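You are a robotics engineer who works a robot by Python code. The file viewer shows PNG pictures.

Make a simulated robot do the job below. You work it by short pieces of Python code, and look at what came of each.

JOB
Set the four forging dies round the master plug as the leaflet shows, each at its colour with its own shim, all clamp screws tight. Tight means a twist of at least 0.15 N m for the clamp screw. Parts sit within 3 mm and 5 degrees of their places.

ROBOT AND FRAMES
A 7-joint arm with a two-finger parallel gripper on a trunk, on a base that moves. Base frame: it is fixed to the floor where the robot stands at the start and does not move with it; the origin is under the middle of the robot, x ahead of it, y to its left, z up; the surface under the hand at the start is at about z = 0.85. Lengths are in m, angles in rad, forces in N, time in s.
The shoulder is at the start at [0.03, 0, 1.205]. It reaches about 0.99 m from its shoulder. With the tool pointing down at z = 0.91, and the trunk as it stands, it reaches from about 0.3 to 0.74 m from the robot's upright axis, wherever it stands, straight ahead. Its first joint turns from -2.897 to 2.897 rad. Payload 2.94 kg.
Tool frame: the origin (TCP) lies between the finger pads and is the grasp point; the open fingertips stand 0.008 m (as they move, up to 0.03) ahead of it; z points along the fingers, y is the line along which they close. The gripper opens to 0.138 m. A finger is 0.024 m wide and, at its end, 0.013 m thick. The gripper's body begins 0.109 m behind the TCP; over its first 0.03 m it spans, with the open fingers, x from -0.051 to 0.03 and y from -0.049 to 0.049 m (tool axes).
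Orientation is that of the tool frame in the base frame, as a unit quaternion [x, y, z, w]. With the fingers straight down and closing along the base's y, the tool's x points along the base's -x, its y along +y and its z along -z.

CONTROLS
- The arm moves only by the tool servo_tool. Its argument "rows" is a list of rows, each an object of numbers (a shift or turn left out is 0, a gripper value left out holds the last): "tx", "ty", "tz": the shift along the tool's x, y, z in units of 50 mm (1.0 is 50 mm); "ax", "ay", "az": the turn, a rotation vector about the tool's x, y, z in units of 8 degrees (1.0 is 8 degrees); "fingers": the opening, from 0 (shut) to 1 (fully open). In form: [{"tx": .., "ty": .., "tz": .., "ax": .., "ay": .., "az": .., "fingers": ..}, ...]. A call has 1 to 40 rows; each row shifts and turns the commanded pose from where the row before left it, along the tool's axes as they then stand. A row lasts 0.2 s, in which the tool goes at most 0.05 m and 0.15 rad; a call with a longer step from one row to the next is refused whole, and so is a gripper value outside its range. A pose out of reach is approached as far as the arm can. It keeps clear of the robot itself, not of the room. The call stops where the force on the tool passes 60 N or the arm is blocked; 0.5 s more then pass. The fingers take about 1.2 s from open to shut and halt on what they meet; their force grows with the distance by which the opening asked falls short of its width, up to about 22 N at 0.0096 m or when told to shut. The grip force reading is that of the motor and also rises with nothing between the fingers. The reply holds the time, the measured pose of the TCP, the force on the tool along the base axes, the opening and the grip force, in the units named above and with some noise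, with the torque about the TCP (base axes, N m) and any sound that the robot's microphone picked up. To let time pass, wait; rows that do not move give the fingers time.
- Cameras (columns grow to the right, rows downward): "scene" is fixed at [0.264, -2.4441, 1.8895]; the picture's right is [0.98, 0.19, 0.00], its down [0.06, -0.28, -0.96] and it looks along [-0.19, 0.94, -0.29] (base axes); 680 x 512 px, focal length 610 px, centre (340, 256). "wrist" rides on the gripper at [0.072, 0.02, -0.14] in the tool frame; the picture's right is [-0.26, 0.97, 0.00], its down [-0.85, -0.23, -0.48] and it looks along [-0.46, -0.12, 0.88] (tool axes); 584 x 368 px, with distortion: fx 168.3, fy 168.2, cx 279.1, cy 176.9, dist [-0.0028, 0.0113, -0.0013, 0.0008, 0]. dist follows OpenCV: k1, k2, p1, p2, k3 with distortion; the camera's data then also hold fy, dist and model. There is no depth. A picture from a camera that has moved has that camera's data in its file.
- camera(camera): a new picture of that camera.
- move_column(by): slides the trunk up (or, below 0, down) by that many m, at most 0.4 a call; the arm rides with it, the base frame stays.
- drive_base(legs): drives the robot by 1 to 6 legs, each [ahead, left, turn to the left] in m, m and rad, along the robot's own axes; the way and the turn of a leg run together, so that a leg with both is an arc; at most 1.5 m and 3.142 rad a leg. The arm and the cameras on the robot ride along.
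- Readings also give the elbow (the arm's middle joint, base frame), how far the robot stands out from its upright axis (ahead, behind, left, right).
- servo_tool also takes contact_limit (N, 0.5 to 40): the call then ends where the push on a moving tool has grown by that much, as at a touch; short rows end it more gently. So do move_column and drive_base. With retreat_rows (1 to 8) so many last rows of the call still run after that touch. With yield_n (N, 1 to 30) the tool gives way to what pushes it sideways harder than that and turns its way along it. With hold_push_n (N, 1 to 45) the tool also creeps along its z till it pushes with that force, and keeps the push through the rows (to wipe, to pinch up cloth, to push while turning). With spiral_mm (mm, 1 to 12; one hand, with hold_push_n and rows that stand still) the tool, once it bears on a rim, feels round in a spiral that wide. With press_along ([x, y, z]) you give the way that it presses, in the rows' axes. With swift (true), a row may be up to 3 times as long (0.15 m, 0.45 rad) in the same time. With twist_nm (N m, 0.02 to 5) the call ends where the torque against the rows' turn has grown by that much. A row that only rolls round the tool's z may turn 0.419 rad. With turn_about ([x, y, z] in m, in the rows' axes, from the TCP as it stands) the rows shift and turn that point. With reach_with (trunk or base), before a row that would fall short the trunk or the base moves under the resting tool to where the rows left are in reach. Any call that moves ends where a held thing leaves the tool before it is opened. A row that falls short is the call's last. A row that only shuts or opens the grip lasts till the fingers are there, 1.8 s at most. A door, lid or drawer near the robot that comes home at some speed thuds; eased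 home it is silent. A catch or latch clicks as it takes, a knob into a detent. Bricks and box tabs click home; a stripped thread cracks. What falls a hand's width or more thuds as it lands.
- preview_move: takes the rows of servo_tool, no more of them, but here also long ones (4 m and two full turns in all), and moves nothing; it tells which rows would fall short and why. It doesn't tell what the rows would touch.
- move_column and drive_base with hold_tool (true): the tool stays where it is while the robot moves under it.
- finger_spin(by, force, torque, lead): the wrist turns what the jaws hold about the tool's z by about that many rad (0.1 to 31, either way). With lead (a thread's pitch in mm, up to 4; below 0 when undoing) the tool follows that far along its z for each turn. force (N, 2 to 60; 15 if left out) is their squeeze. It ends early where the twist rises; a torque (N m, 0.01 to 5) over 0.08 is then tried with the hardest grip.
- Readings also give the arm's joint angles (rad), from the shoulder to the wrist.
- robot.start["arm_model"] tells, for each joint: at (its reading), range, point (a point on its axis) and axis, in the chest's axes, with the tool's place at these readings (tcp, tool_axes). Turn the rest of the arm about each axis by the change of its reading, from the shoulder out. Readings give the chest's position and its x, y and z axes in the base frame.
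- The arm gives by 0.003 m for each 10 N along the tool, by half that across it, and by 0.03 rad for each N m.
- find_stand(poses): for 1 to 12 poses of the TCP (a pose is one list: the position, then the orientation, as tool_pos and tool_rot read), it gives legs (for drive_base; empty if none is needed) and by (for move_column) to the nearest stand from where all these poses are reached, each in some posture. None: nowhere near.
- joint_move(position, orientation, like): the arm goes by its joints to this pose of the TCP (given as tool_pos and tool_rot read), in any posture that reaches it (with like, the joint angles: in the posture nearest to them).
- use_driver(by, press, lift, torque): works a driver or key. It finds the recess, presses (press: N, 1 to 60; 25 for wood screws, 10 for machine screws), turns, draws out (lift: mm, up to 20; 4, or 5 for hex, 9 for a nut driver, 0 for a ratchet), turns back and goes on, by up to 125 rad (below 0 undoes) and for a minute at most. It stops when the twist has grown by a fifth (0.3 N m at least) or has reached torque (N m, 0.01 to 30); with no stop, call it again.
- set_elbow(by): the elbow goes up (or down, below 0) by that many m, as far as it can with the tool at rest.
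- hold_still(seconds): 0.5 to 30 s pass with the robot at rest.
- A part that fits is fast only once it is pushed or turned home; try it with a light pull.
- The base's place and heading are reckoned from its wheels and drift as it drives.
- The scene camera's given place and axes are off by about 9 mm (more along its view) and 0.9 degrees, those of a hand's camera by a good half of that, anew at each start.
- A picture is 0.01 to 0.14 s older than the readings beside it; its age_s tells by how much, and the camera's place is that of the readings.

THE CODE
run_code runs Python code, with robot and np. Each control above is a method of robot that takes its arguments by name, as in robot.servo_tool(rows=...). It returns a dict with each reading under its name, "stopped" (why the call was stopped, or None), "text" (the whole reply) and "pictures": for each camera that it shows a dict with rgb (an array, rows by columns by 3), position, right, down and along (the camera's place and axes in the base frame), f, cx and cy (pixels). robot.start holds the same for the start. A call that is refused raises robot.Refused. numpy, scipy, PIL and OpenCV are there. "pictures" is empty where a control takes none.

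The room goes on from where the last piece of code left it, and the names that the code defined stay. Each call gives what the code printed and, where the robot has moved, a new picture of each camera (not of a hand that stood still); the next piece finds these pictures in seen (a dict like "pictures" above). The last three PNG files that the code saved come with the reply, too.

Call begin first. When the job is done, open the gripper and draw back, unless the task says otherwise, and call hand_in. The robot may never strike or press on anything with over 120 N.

Request:
begin()

```text
The code runs in /workdir/runs/start0.
time_s: 0.0
tool_pos: [0.4195, 0.1061, 1.1385]
tool_rot: [0.0, 1.0, 0.0, 0.001]
contact_force: [-0.7, 0.7, -0.7]
moment: [-0.01, 0.04, -0.02]
opening: 0.1382
grip_force: 0.0
joint angles: [0.328, 0.171, 0.653, 1.958, -0.119, 1.051, 0.377]
elbow: [0.1191, -0.0088, 1.5571]
trunk travel left (down, up): [-0.425, 0.029]
robot x, y, heading: [-0.0031, 0.0002, -0.005]
stands out: [0.47, 0.283, 0.286, 0.283]
chest position: [-0.0002, -0.0, 1.2042]
chest axes: [[1.0, 0.0, 0.0], [0.0, 1.0, 0.0], [0.0, 0.0, 1.0]]
at 0 s; pictures: scene, wrist
```

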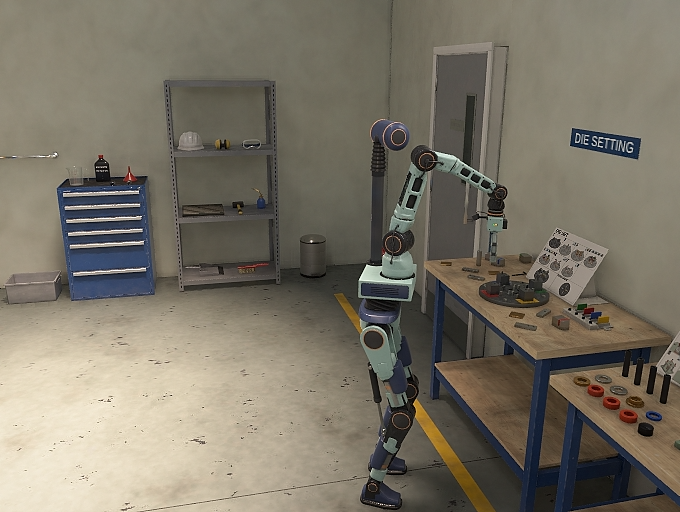

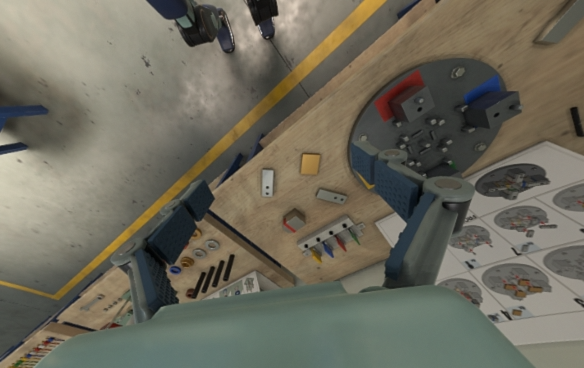

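```python
from PIL import Image
import cv2
print(robot.start.keys())
print(robot.start['text'])
print(robot.start['arm_model'])
for k,p in robot.start['pictures'].items():
    print(k,{a:b for a,b in p.items() if a!='rgb'})
s=robot.start['pictures']['scene']['rgb']
Image.fromarray(s[200:380,420:680]).resize((1300,900),Image.LANCZOS).save('a.png')
w=robot.start['pictures']['wrist']['rgb']
Image.fromarray(w).resize((584*3,368*3),Image.LANCZOS).save('b.png')
```

```text
dict_keys(['stopped', 'text', 'time_s', 'tool_pos', 'tool_rot', 'contact_force', 'moment', 'opening', 'grip_force', 'joint angles', 'elbow', 'trunk travel left (down, up)', 'robot x, y, heading', 'stands out', 'chest position', 'chest axes', 'pictures', 'arm_model'])
time_s: 0.0
tool_pos: [0.4195, 0.1061, 1.1385]
tool_rot: [0.0, 1.0, 0.0, 0.001]
contact_force: [-0.7, 0.7, -0.7]
moment: [-0.01, 0.04, -0.02]
opening: 0.1382
grip_force: 0.0
joint angles: [0.328, 0.171, 0.653, 1.958, -0.119, 1.051, 0.377]
elbow: [0.1191, -0.0088, 1.5571]
trunk travel left (down, up): [-0.425, 0.029]
robot x, y, heading: [-0.0031, 0.0002, -0.005]
stands out: [0.47, 0.283, 0.286, 0.283]
chest position: [-0.0002, -0.0, 1.2042]
chest axes: [[1.0, 0.0, 0.0], [0.0, 1.0, 0.0], [0.0, 0.0, 1.0]]
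{'at': [0.32865, 0.17034, 0.6524, 1.95843, -0.11886, 1.04999, 0.37612], 'range': [[-2.86234, 2.86234], [-1.46608, 2.05949], [-2.56563, 2.56563], [0.03491, 2.56563], [-2.86234, 2.86234], [-2.00713, 2.00713], [-3.00197, 3.00197]], 'point': [[0.03, 0.0, -0.14], [0.03, 0.0, 0.0], [0.0473, -0.0059, 0.1064], [0.1198, -0.0087, 0.3502], [0.2274, 0.0295, 0.324], [0.4194, 0.1053, 0.2056], [0.4195, 0.1053, 0.1356]], 'axis': [[0.0, 0.0, -1.0], [0.3227, 0.9465, 0.0], [0.1604, -0.0547, 0.9855], [-0.3099, 0.9452, 0.1029], [0.8069, 0.3187, -0.4972], [-0.3674, 0.9301, 0.0], [0.0003, 0.0002, -1.0]], 'slides': [False, False, False, False, False, False, False], 'tcp': [0.4195, 0.1054, -0.0664], 'tool_axes': [[-1.0, 0.0, -0.0003], [0.0, 1.0, 0.0002], [0.0003, 0.0002, -1.0]]}
scene {'position': array([ 0.264 , -2.4441,  1.8895]), 'right': array([0.9809, 0.1944, 0.    ]), 'down': array([ 0.0562, -0.2839, -0.9572]), 'along': array([-0.186 ,  0.939 , -0.2894]), 'f': 609.6, 'cx': 340.0, 'cy': 256.0, 'age_s': 0.096}
wrist {'position': array([0.3462, 0.1239, 1.28  ]), 'right': array([2.612e-01, 9.653e-01, 8.000e-04]), 'down': array([ 0.8489, -0.2301,  0.4757]), 'along': array([ 0.4595, -0.1235, -0.8796]), 'f': 168.3, 'cx': 279.1, 'cy': 176.9, 'fy': 168.2, 'dist': array([-0.0028,  0.0113, -0.0013,  0.0008,  0.    ]), 'model': 'radial', 'age_s': 0.018}
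at 0 s; pictures: a.png, b.png
```

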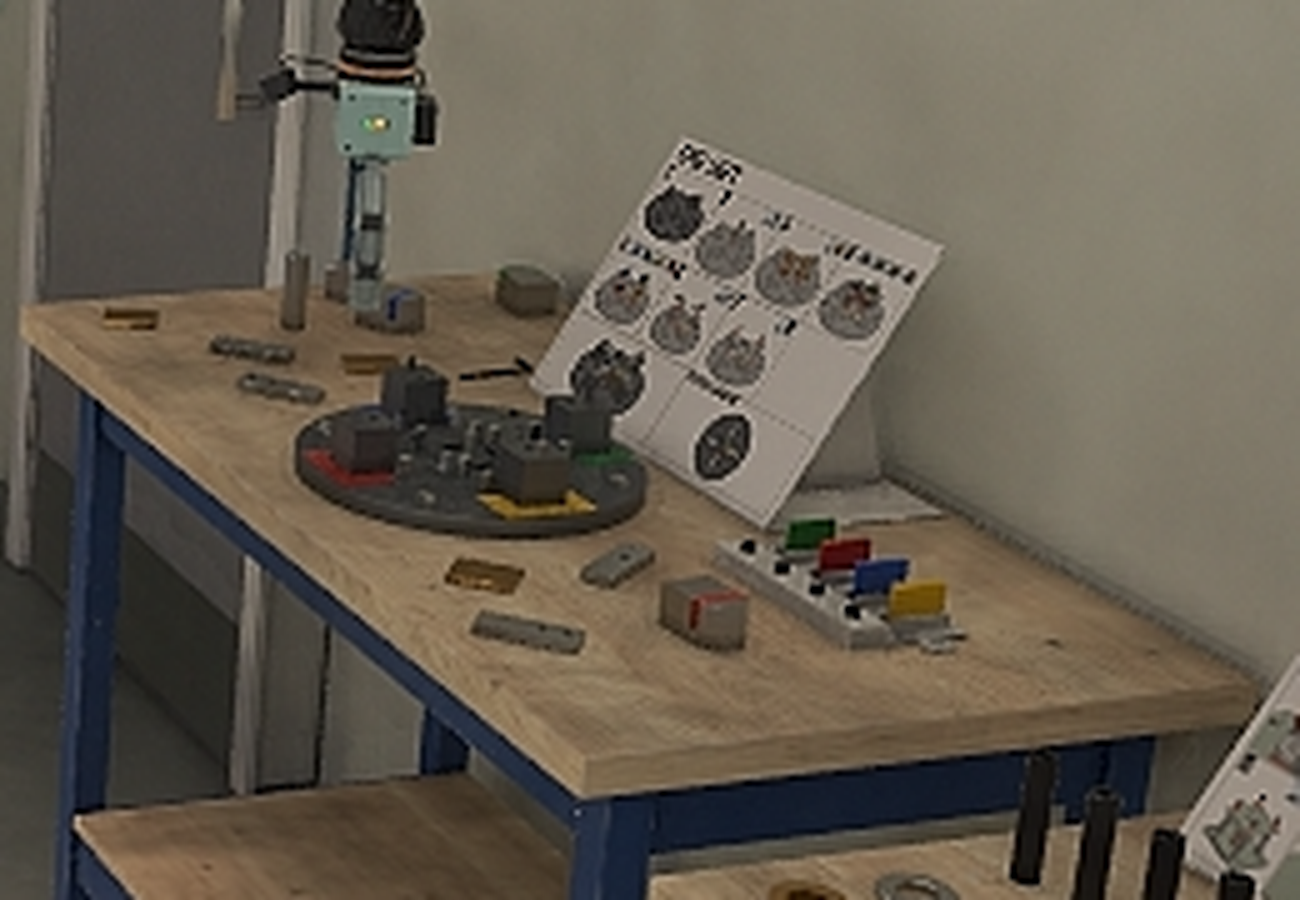

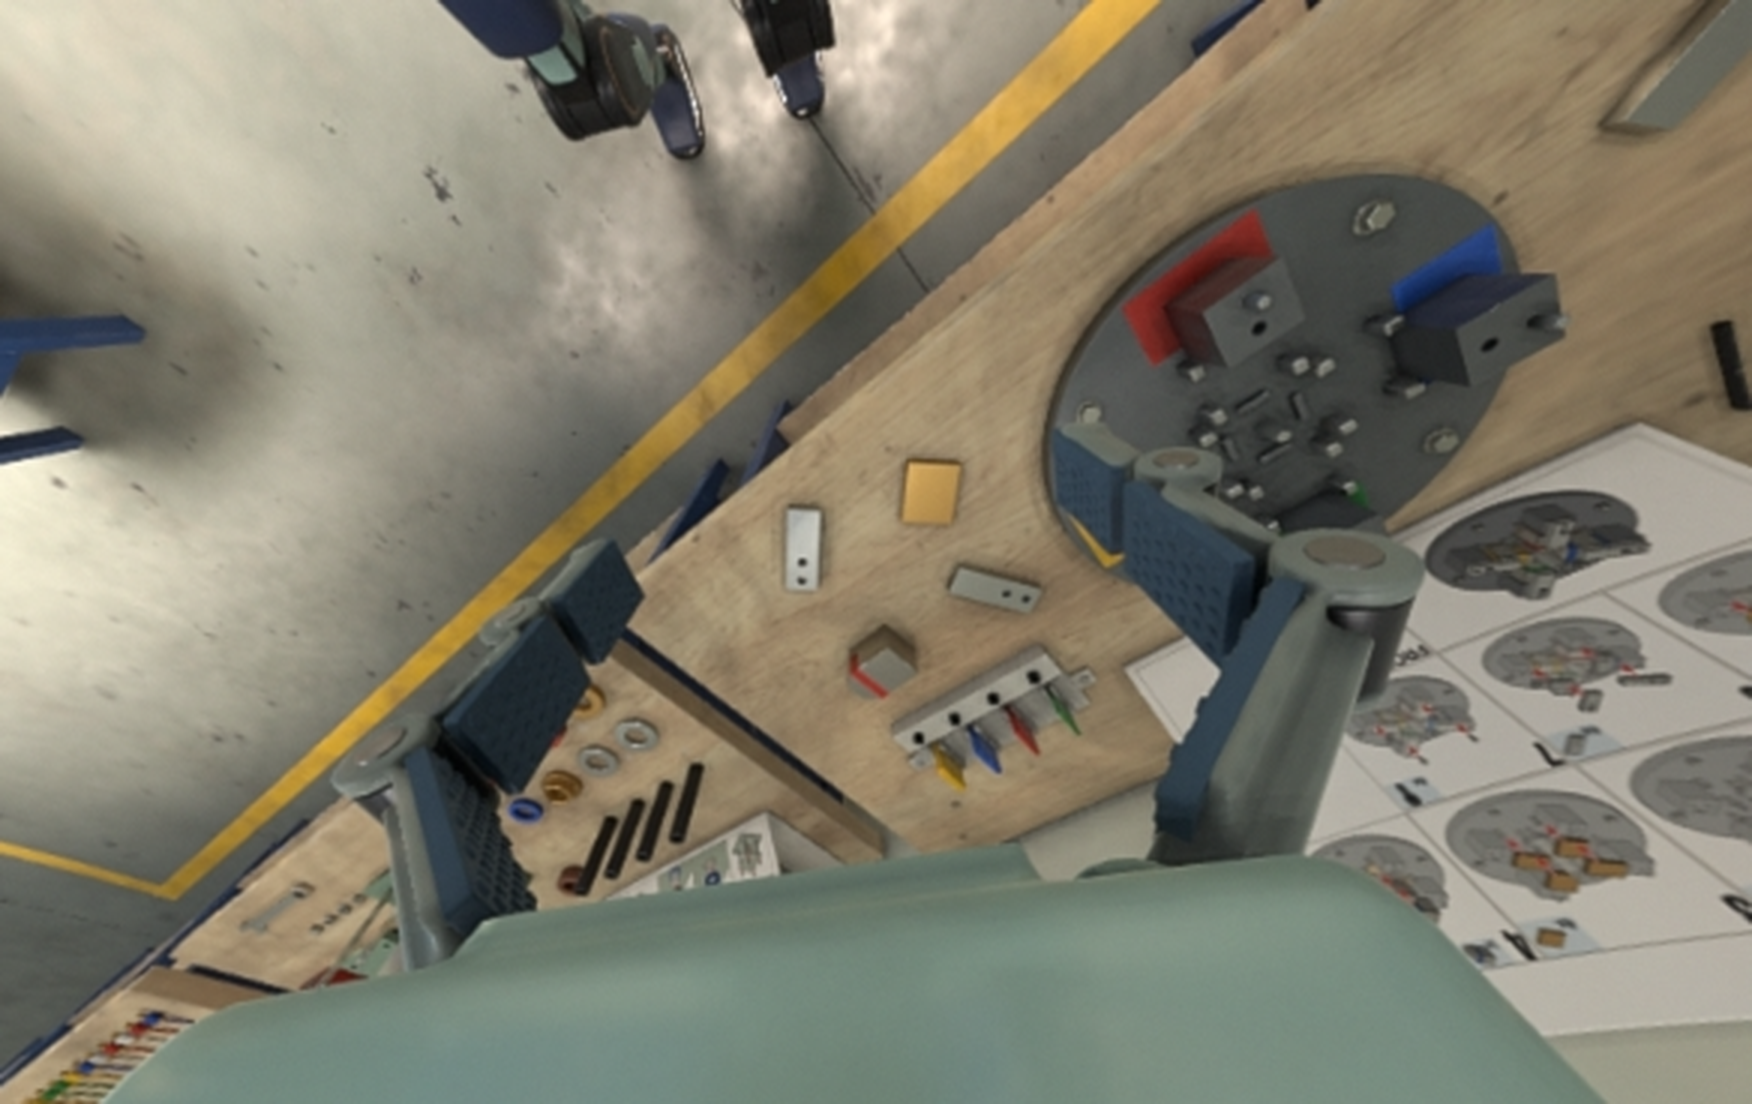

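```python
import numpy as np, cv2, pickle
from PIL import Image, ImageDraw
from scipy.spatial.transform import Rotation as Rot
np.set_printoptions(precision=4,suppress=True,linewidth=160)
def proj(p,X):
    X=np.asarray(X,float); d=X-p['position']
    x=d@p['right'];y=d@p['down'];z=d@p['along']
    z=np.where(z<1e-4,1e-4,z)
    x=x/z;y=y/z
    if 'dist' in p:
        k1,k2,p1,p2,k3=p['dist']; r2=x*x+y*y
        r2=np.minimum(r2,8)
        s=1+k1*r2+k2*r2*r2+k3*r2**3
        x,y=x*s+2*p1*x*y+p2*(r2+2*x*x), y*s+p1*(r2+2*y*y)+2*p2*x*y
    return np.stack([p['cx']+p['f']*x,p['cy']+p.get('fy',p['f'])*y],-1)
def ray(p,u,v):
    x=(u-p['cx'])/p['f'];y=(v-p['cy'])/p.get('fy',p['f'])
    if 'dist' in p:
        k1,k2,p1,p2,k3=p['dist'];x0,y0=x,y
        for i in range(30):
            r2=x*x+y*y;s=1+k1*r2+k2*r2*r2+k3*r2**3
            x,y=(x0-2*p1*x*y-p2*(r2+2*x*x))/s,(y0-p1*(r2+2*y*y)-2*p2*x*y)/s
    d=p['along']+x*p['right']+y*p['down']
    return d/np.linalg.norm(d)
def back(p,u,v,z):
    d=ray(p,u,v);return p['position']+d*(z-p['position'][2])/d[2]
def tri(obs):
    A=np.zeros((3,3));b=np.zeros(3)
    for p,u,v in obs:
        d=ray(p,u,v);M=np.eye(3)-np.outer(d,d);A+=M;b+=M@p['position']
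    X=np.linalg.solve(A,b)
    return X,[np.round(proj(p,X)-[u,v],1) for p,u,v in obs]
def ortho(p,c,half,z,res=0.001,grid=0.05,ang=0.0):
    # picture up = +x (turned by ang), picture left = +y
    hx,hy=(half,half) if np.isscalar(half) else half
    n=int(round(2*hx/res));m=int(round(2*hy/res))
    a=hx-(np.arange(n)+.5)*res; b=hy-(np.arange(m)+.5)*res
    A,B=np.meshgrid(a,b,indexing='ij')
    ca,sa=np.cos(ang),np.sin(ang)
    X=np.stack([c[0]+ca*A-sa*B,c[1]+sa*A+ca*B,np.full_like(A,z)],-1)
    uv=proj(p,X).astype(np.float32)
    im=cv2.remap(p['rgb'],uv[...,0],uv[...,1],cv2.INTER_CUBIC)
    im=Image.fromarray(im)
    if grid:
        d=ImageDraw.Draw(im,'RGBA')
        o=(c[0],c[1]) if ang==0 else (0,0)
        for g in np.arange(np.ceil((o[0]-hx)/grid),np.floor((o[0]+hx)/grid)+1)*grid:
            r=(hx-(g-o[0]))/res; d.line([(0,r),(m,r)],fill=(0,255,255,70)); d.text((2,r),'%.3f'%g,fill=(255,255,0,255))
        for g in np.arange(np.ceil((o[1]-hy)/grid),np.floor((o[1]+hy)/grid)+1)*grid:
            r=(hy-(g-o[1]))/res; d.line([(r,0),(r,n)],fill=(0,255,255,70)); d.text((r+2,2),'%.3f'%g,fill=(255,255,0,255))
    return im
P0=robot.start['pictures']
ortho(P0['wrist'],(0.55,0.4),(0.55,0.7),0.85,res=0.0012,grid=0.1).save('a.png')
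ortho(P0['scene'],(0.55,0.4),(0.55,0.7),0.85,res=0.0012,grid=0.1).save('b.png')
```

```text
at 0 s; pictures: a.png, b.png
```

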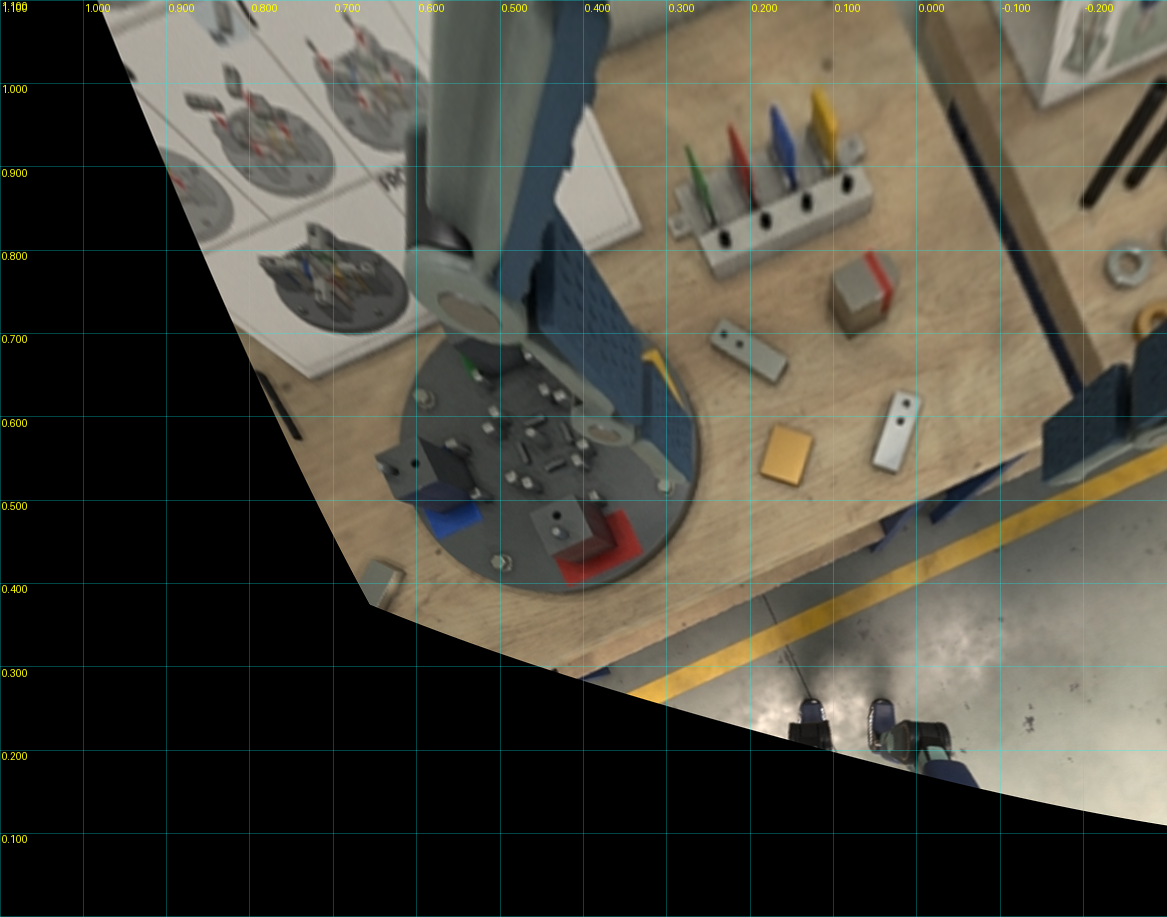

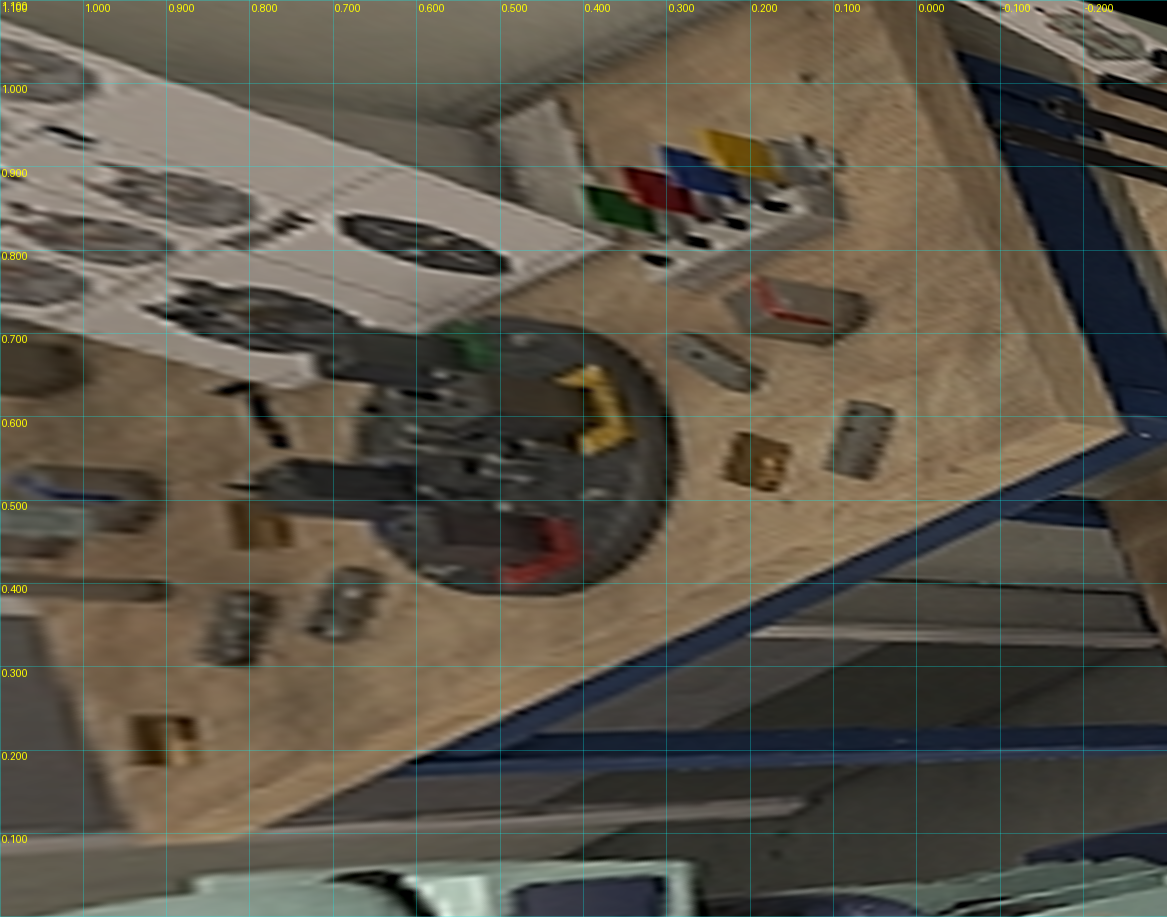

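```python
S={'r':robot.start}
def upd(r,show=False):
    S['r']=r
    if show: print(r['text'])
    return r
def pose():
    r=S['r'];return np.array(r['tool_pos'],float),Rot.from_quat(r['tool_rot'])
def brief(r=None,tag=''):
    r=r or S['r']
    R=Rot.from_quat(r['tool_rot']).as_matrix()
    print(tag,'t=%.1f'%r['time_s'],'pos',np.array(r['tool_pos']),'z',np.round(R[:,2],3),'yaw(y-ax)=%.1f'%np.degrees(np.arctan2(R[1,1],R[0,1])),'F',r['contact_force'],'M',r['moment'],'op',r['opening'],'gf',r['grip_force'],'stop',r['stopped'])
r=upd(robot.drive_base(legs=[[0,0,0.457],[0.10,0.148,0]]),True)
```

```text
time_s: 3.4
tool_pos: [0.3471, 0.4625, 1.1383]
tool_rot: [-0.233, 0.973, 0.0, -0.001]
contact_force: [0.0, -0.2, -0.8]
moment: [-0.01, 0.0, 0.01]
opening: 0.1382
grip_force: 0.0
joint angles: [0.328, 0.171, 0.653, 1.958, -0.119, 1.051, 0.377]
elbow: [0.1313, 0.225, 1.5555]
trunk travel left (down, up): [-0.425, 0.029]
robot x, y, heading: [0.0207, 0.1814, 0.465]
stands out: [0.47, 0.283, 0.286, 0.283]
chest position: [0.0206, 0.1797, 1.2045]
chest axes: [[0.8923, 0.4515, 0.0001], [-0.4515, 0.8923, 0.0001], [-0.0001, -0.0001, 1.0]]
at 3 s; pictures: scene, wrist
```

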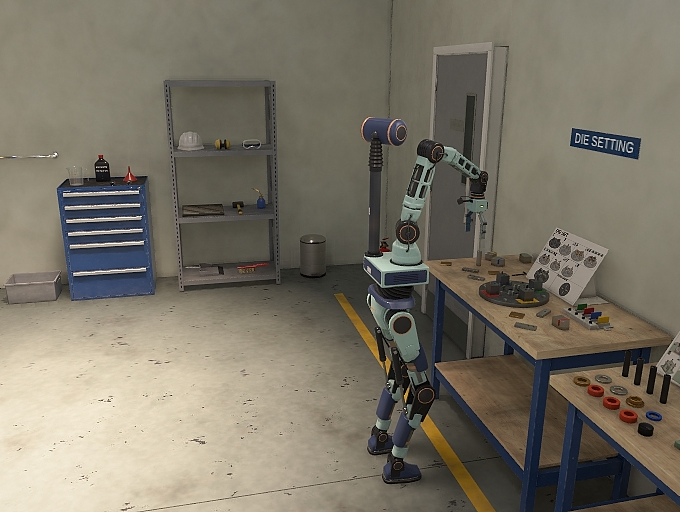

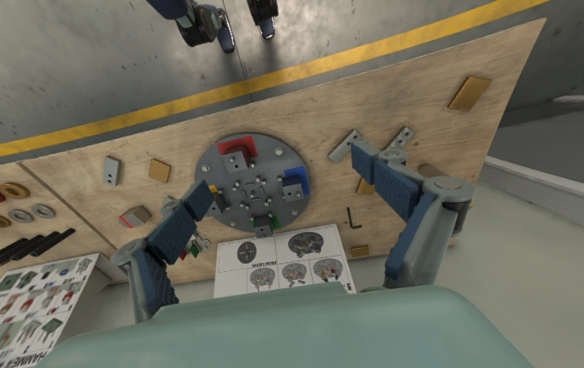

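```python
TH=0.457
RW=Rot.from_euler('z',TH)   # bench frame -> base frame
OFF=np.zeros(3)
def toW(p): return RW.inv().apply(p)+OFF
def fromW(p): return RW.apply(np.asarray(p,float)-OFF)
def picW(p):
    q=dict(p);q['position']=toW(p['position'])
    for k in('right','down','along'):q[k]=RW.inv().apply(p[k])
    return q
def pose():
    r=S['r'];return toW(np.array(r['tool_pos'],float)),RW.inv()*Rot.from_quat(r['tool_rot'])
RD=Rot.from_quat([0,1,0,0])
def ori(yaw=0,pitch=0,roll=0):
    # degrees; yaw about vertical, then lean the fingers toward +x (pitch) and toward +y (roll) of the bench
    return Rot.from_euler('x',roll,degrees=True)*Rot.from_euler('y',-pitch,degrees=True)*Rot.from_euler('z',yaw,degrees=True)*RD
def yawof(R):
    M=R.as_matrix();return np.degrees(np.arctan2(-M[0,1],M[1,1]))
def brief(tag=''):
    r=S['r'];p,R=pose()
    print(tag,'t=%.0f'%r['time_s'],'pos',p,'z',np.round(R.as_matrix()[:,2],3),'yaw=%.1f'%yawof(R),'F',np.round(RW.inv().apply(r['contact_force']),1),'M',np.round(RW.inv().apply(r['moment']),2),'op',r['opening'],'gf',r['grip_force'],'stop',r['stopped'])
def mkrows(p0,R0,p1,R1,step=0.04,astep=0.13,fingers=None,nmin=1):
    dp=np.asarray(p1,float)-p0; rv=(R0.inv()*R1).as_rotvec()
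    n=int(max(nmin,np.ceil(np.linalg.norm(dp)/step),np.ceil(np.linalg.norm(rv)/astep)))
    rows=[];Rc=R0
    for i in range(n):
        t=Rc.inv().apply(dp/n)/0.05; a=np.degrees(rv/n)/8
        row=dict(tx=t[0],ty=t[1],tz=t[2],ax=a[0],ay=a[1],az=a[2])
        row={k:float(v) for k,v in row.items()}
        if fingers is not None: row['fingers']=float(fingers)
        rows.append(row);Rc=Rc*Rot.from_rotvec(rv/n)
    return rows
def goto(p1,R1=None,step=0.04,astep=0.13,fingers=None,quiet=False,**kw):
    p0,R0=pose()
    if R1 is None:R1=R0
    rows=mkrows(p0,R0,p1,R1,step,astep,fingers)
    while rows:
        r=upd(robot.servo_tool(rows=rows[:40],**kw));rows=rows[40:]
        if r['stopped']:break
    if not quiet or r['stopped']: brief('goto')
    return r
def prev(p1,R1):
    p0,R0=pose();r=robot.preview_move(rows=mkrows(p0,R0,p1,R1,0.05,0.15)[:40]);print(r['text'])
PICS={}
def snap(name=None,cam='wrist'):
    r=robot.camera(camera=cam);p=picW(r['pictures'][cam])
    if 'tool_pos' in r: upd(r)
    p['tool']=pose()
    if name:PICS[name]=p
    return p
def big(p,fn='a.png',k=3,box=None,rot=False):
    im=Image.fromarray(p['rgb'])
    if box: im=im.crop(box)
    im=im.resize((im.width*k,im.height*k),Image.BICUBIC)
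    if rot: im=im.rotate(180)
    im.save(fn)
p=snap('w1');brief()
print(S['r']['text'])
ortho(p,(0.75,0.2),(0.4,0.7),0.85,res=0.001,grid=0.1).save('a.png')
```

```text
t=3 pos [0.5156 0.2619 1.1383] z [-0.002  0.    -1.   ] yaw=0.7 F [-0.1 -0.2 -0.8] M [-0.01  0.    0.01] op 0.1382 gf 0.0 stop None
time_s: 3.4
tool_pos: [0.3471, 0.4625, 1.1383]
tool_rot: [-0.233, 0.973, 0.0, -0.001]
contact_force: [0.0, -0.2, -0.8]
moment: [-0.01, 0.0, 0.01]
opening: 0.1382
grip_force: 0.0
joint angles: [0.328, 0.171, 0.653, 1.958, -0.119, 1.051, 0.377]
elbow: [0.1313, 0.225, 1.5555]
trunk travel left (down, up): [-0.425, 0.029]
robot x, y, heading: [0.0207, 0.1814, 0.465]
stands out: [0.47, 0.283, 0.286, 0.283]
chest position: [0.0206, 0.1797, 1.2045]
chest axes: [[0.8923, 0.4515, 0.0001], [-0.4515, 0.8923, 0.0001], [-0.0001, -0.0001, 1.0]]
at 3 s; pictures: a.png
```

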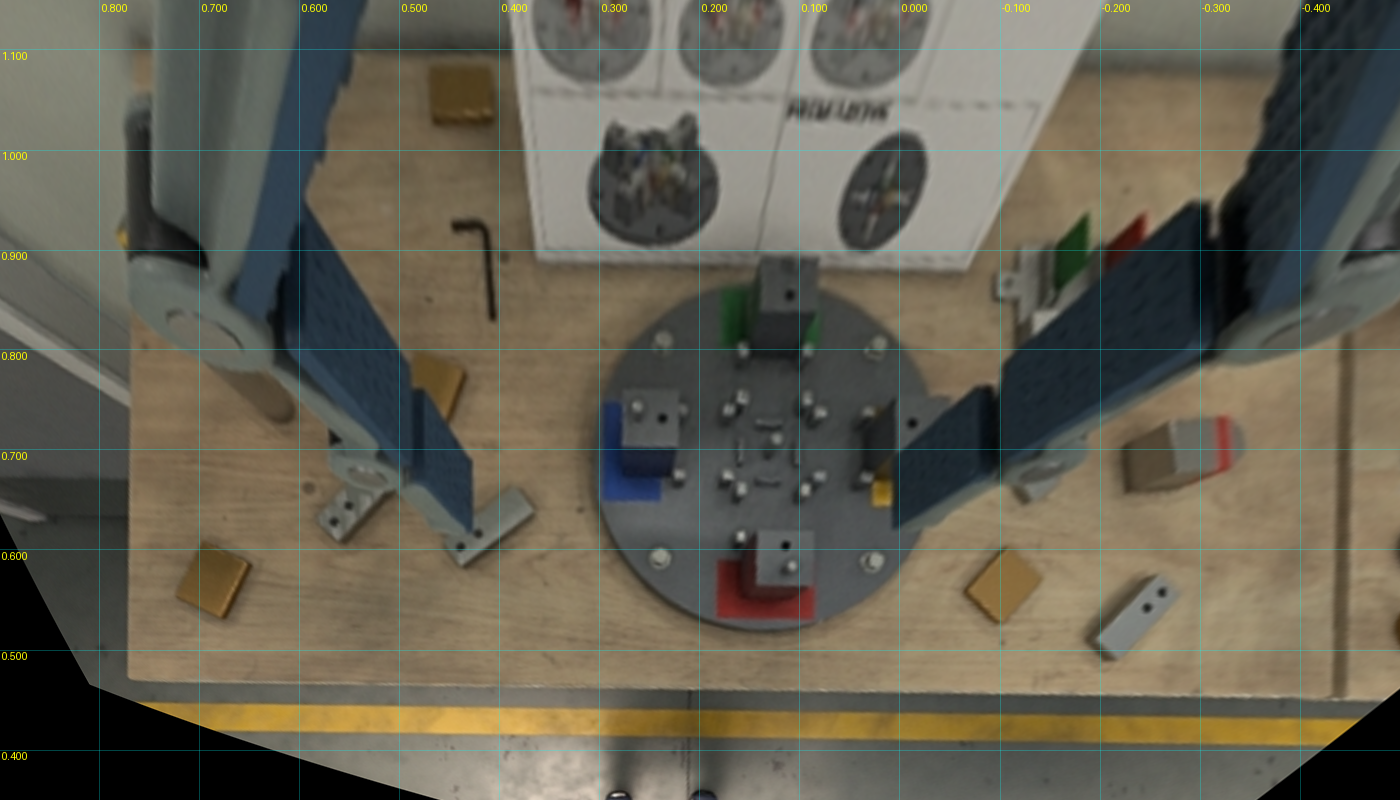

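```python
sc=picW(P0['scene'])
for (u,v),y in [((557,227.5),0.36),((608.5,249),-0.07),((526,277),0.36),((573.5,305.5),-0.07)]:
    d=ray(sc,u,v);print(sc['position']+d*(y-sc['position'][1])/d[1])
prev([0.80,0.145,1.13],ori(0,25))
```

```text
[1.0359 0.36   1.1173]
[ 1.0121 -0.07    1.1236]
[0.8811 0.36   0.8603]
[ 0.8636 -0.07    0.8655]
every row is in reach
at 3 s; pictures: scene, wrist
```

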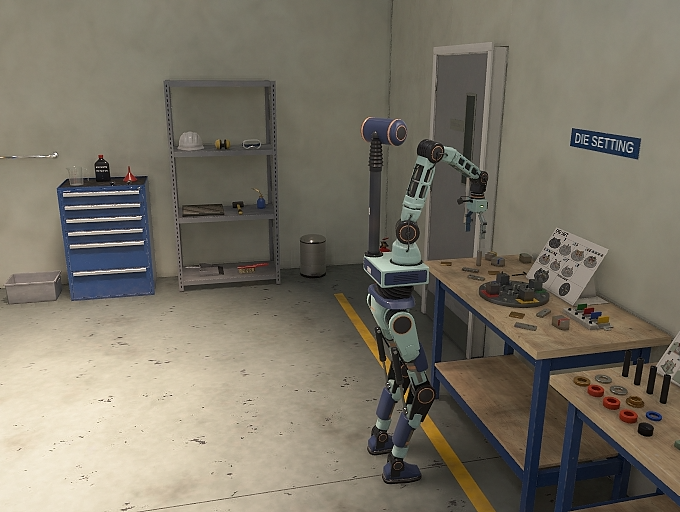

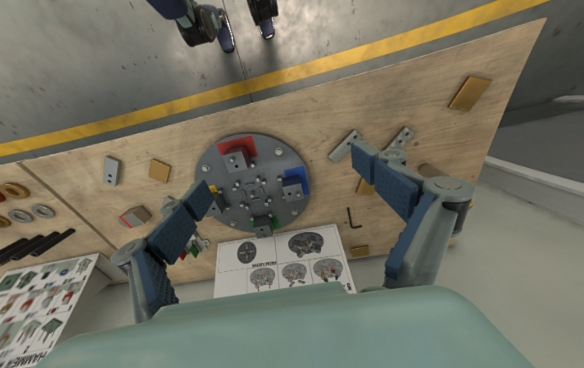

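```python
LC=np.array([0.96,0.145,0.985]);LN=np.array([-0.866,0,0.5]);LU=np.array([0.5,0,0.866]);LR=np.array([0,-1.,0])
def planeview(p,c,ex,ey,hw,hh,res):
    m=int(2*hw/res);n=int(2*hh/res)
    A,B=np.meshgrid(hh-(np.arange(n)+.5)*res,-hw+(np.arange(m)+.5)*res,indexing='ij')
    X=c+A[...,None]*ey+B[...,None]*ex
    uv=proj(p,X).astype(np.float32)
    return Image.fromarray(cv2.remap(p['rgb'],uv[...,0],uv[...,1],cv2.INTER_CUBIC))
goto([0.72,0.145,1.16],ori(0,35))
goto(LC+0.08*LN+0.11*LU,ori(0,60))
p=snap('L0')
planeview(p,LC,LR,LU,0.25,0.18,0.00035).save('a.png')
```

```text
goto t=5 pos [0.7191 0.147  1.1589] z [ 0.572 -0.    -0.82 ] yaw=-0.1 F [0.9 0.5 1.1] M [ 0.01 -0.    0.04] op 0.1382 gf 0.0 stop None
goto t=7 pos [0.9475 0.1427 1.1219] z [ 0.866  0.002 -0.499] yaw=0.1 F [0.5 0.1 0.3] M [ 0.01 -0.06  0.03] op 0.1382 gf 0.1 stop None
at 7 s; pictures: scene, wrist, a.png
```

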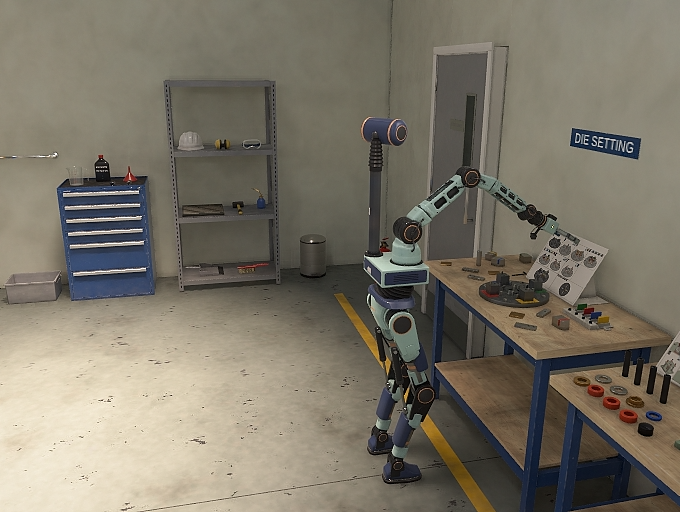

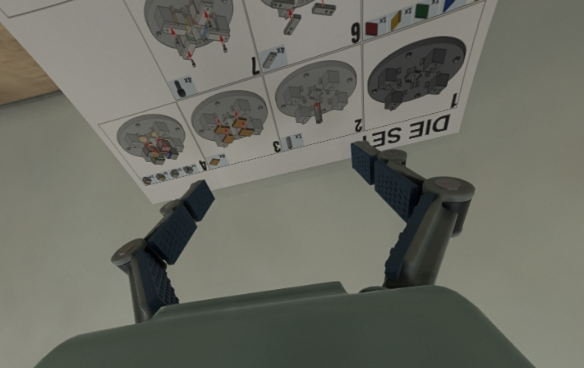

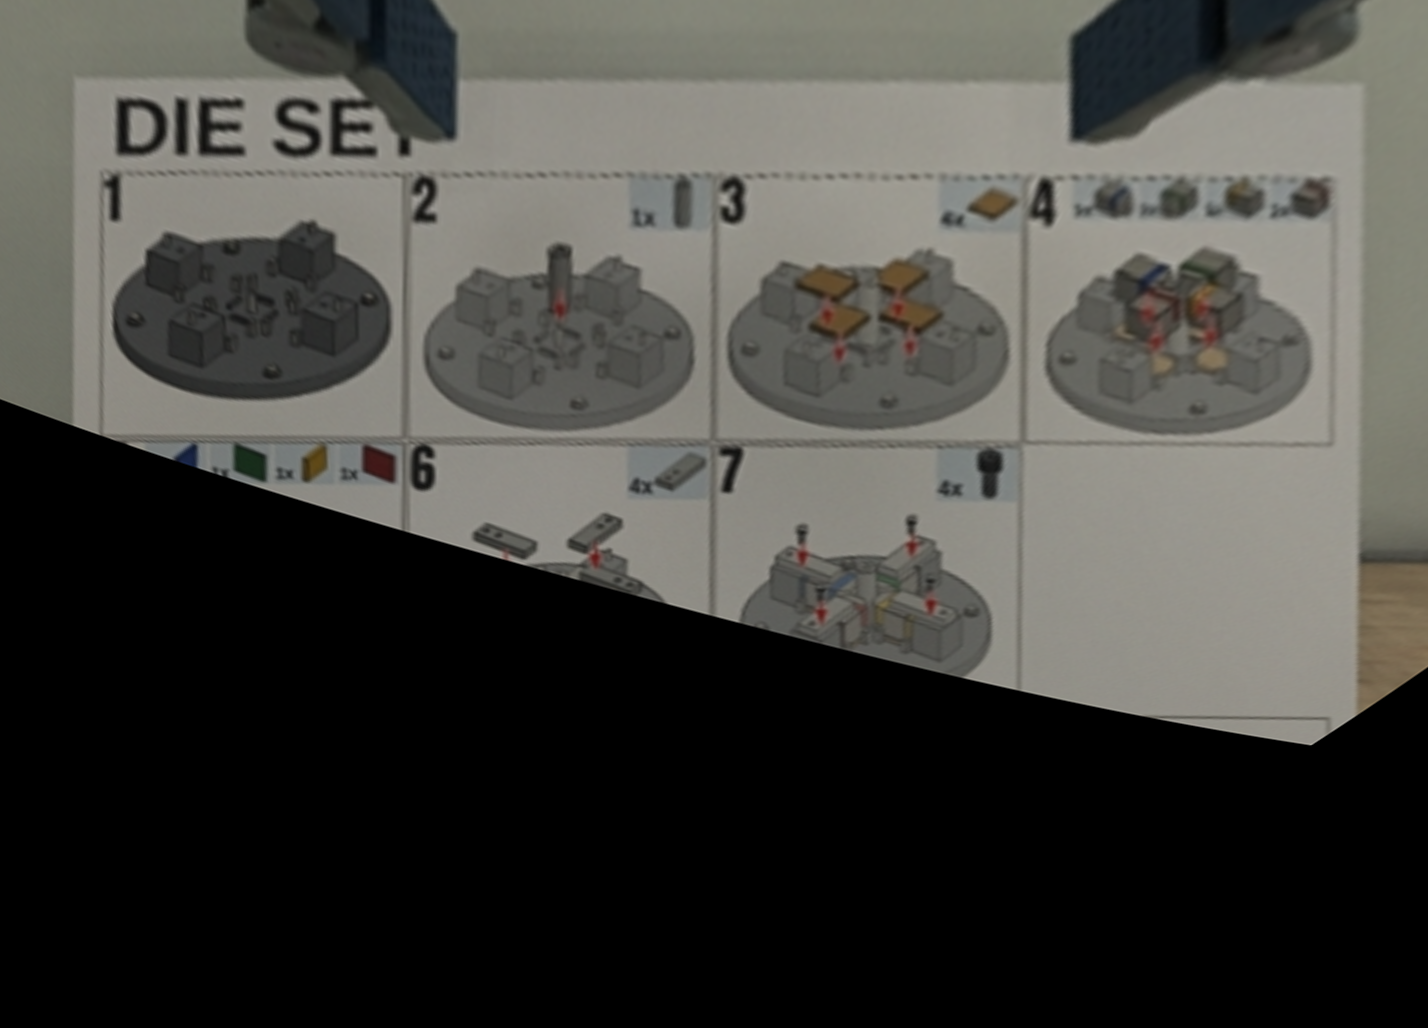

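```python
goto(LC+0.06*LN+0.03*LU+0.0*LR,ori(0,52))
p=snap('L1')
planeview(p,LC,LR,LU,0.25,0.18,0.00035).save('a.png')
```

```text
goto t=8 pos [0.9228 0.1454 1.0413] z [ 0.793  0.004 -0.61 ] yaw=0.2 F [ 0.9 -0.1 -0.2] M [-0.02  0.01  0.  ] op 0.1382 gf 0.1 stop None
at 8 s; pictures: scene, wrist, a.png
```

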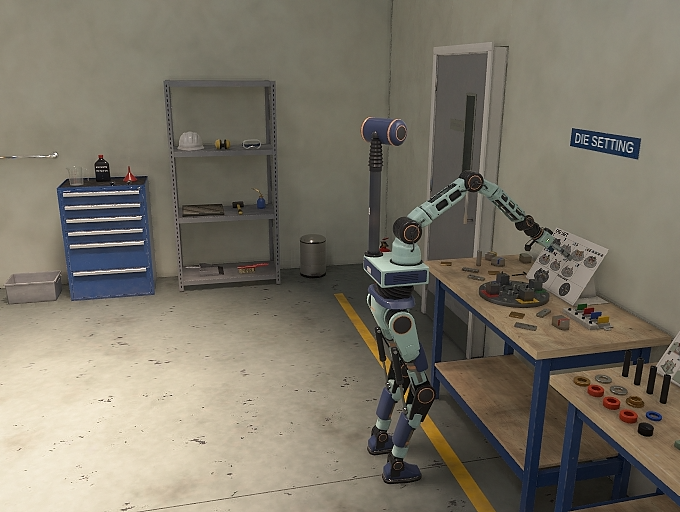

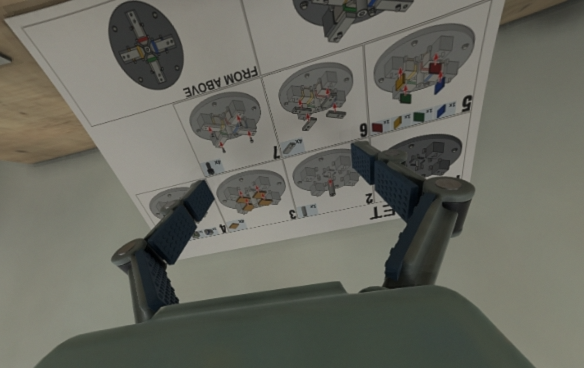

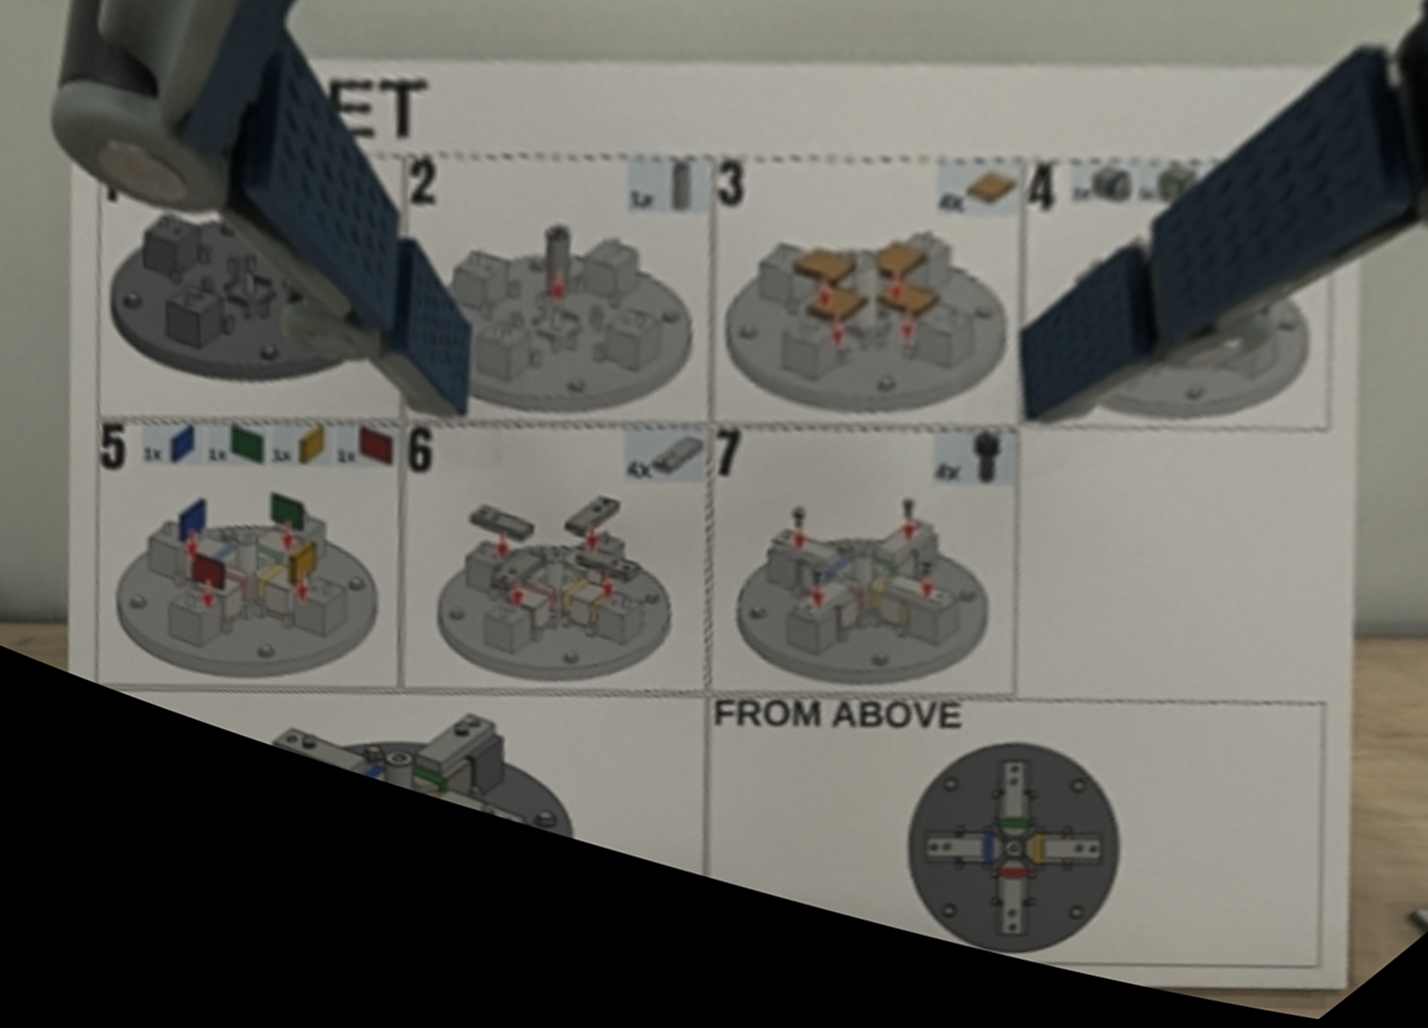

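```python
def lview(u,v,fn,hw=0.075,hh=0.055,pitch=55,dv=0.075,res=0.00013):
    goto(LC+0.04*LN+(v+dv)*LU+(u+0.02)*LR,ori(0,pitch),quiet=True)
    ims=[]
    for i in range(3):
        p=snap();ims.append(np.array(planeview(p,LC+u*LR+v*LU,LR,LU,hw,hh,res),float))
    im=np.mean(ims,0);im=np.clip(im*1.4,0,255).astype(np.uint8)
    Image.fromarray(im).save(fn);brief()
lview(-0.11,-0.11,'a.png',hw=0.11,res=0.00016)
lview(0.105,-0.11,'b.png')
lview(-0.11,-0.02,'c.png',hw=0.11,res=0.00016)
```

```text
t=9 pos [0.9076 0.2355 0.9732] z [ 0.815 -0.001 -0.579] yaw=0.0 F [ 0.9  0.1 -0.6] M [-0.05  0.06 -0.03] op 0.1382 gf 0.1 stop None
 t=11 pos [0.9069 0.0185 0.9768] z [ 0.821 -0.002 -0.57 ] yaw=0.0 F [ 0.1 -0.8 -0.1] M [-0.01  0.   -0.01] op 0.1382 gf 0.1 stop None
 t=13 pos [0.9534 0.2347 1.0499] z [ 0.816 -0.005 -0.578] yaw=-0.2 F [-0.5 -0.3 -0.1] M [ 0.03  0.01 -0.03] op 0.1382 gf 0.1 stop None
at 13 s; pictures: scene, wrist, a.png, b.png, c.png
```

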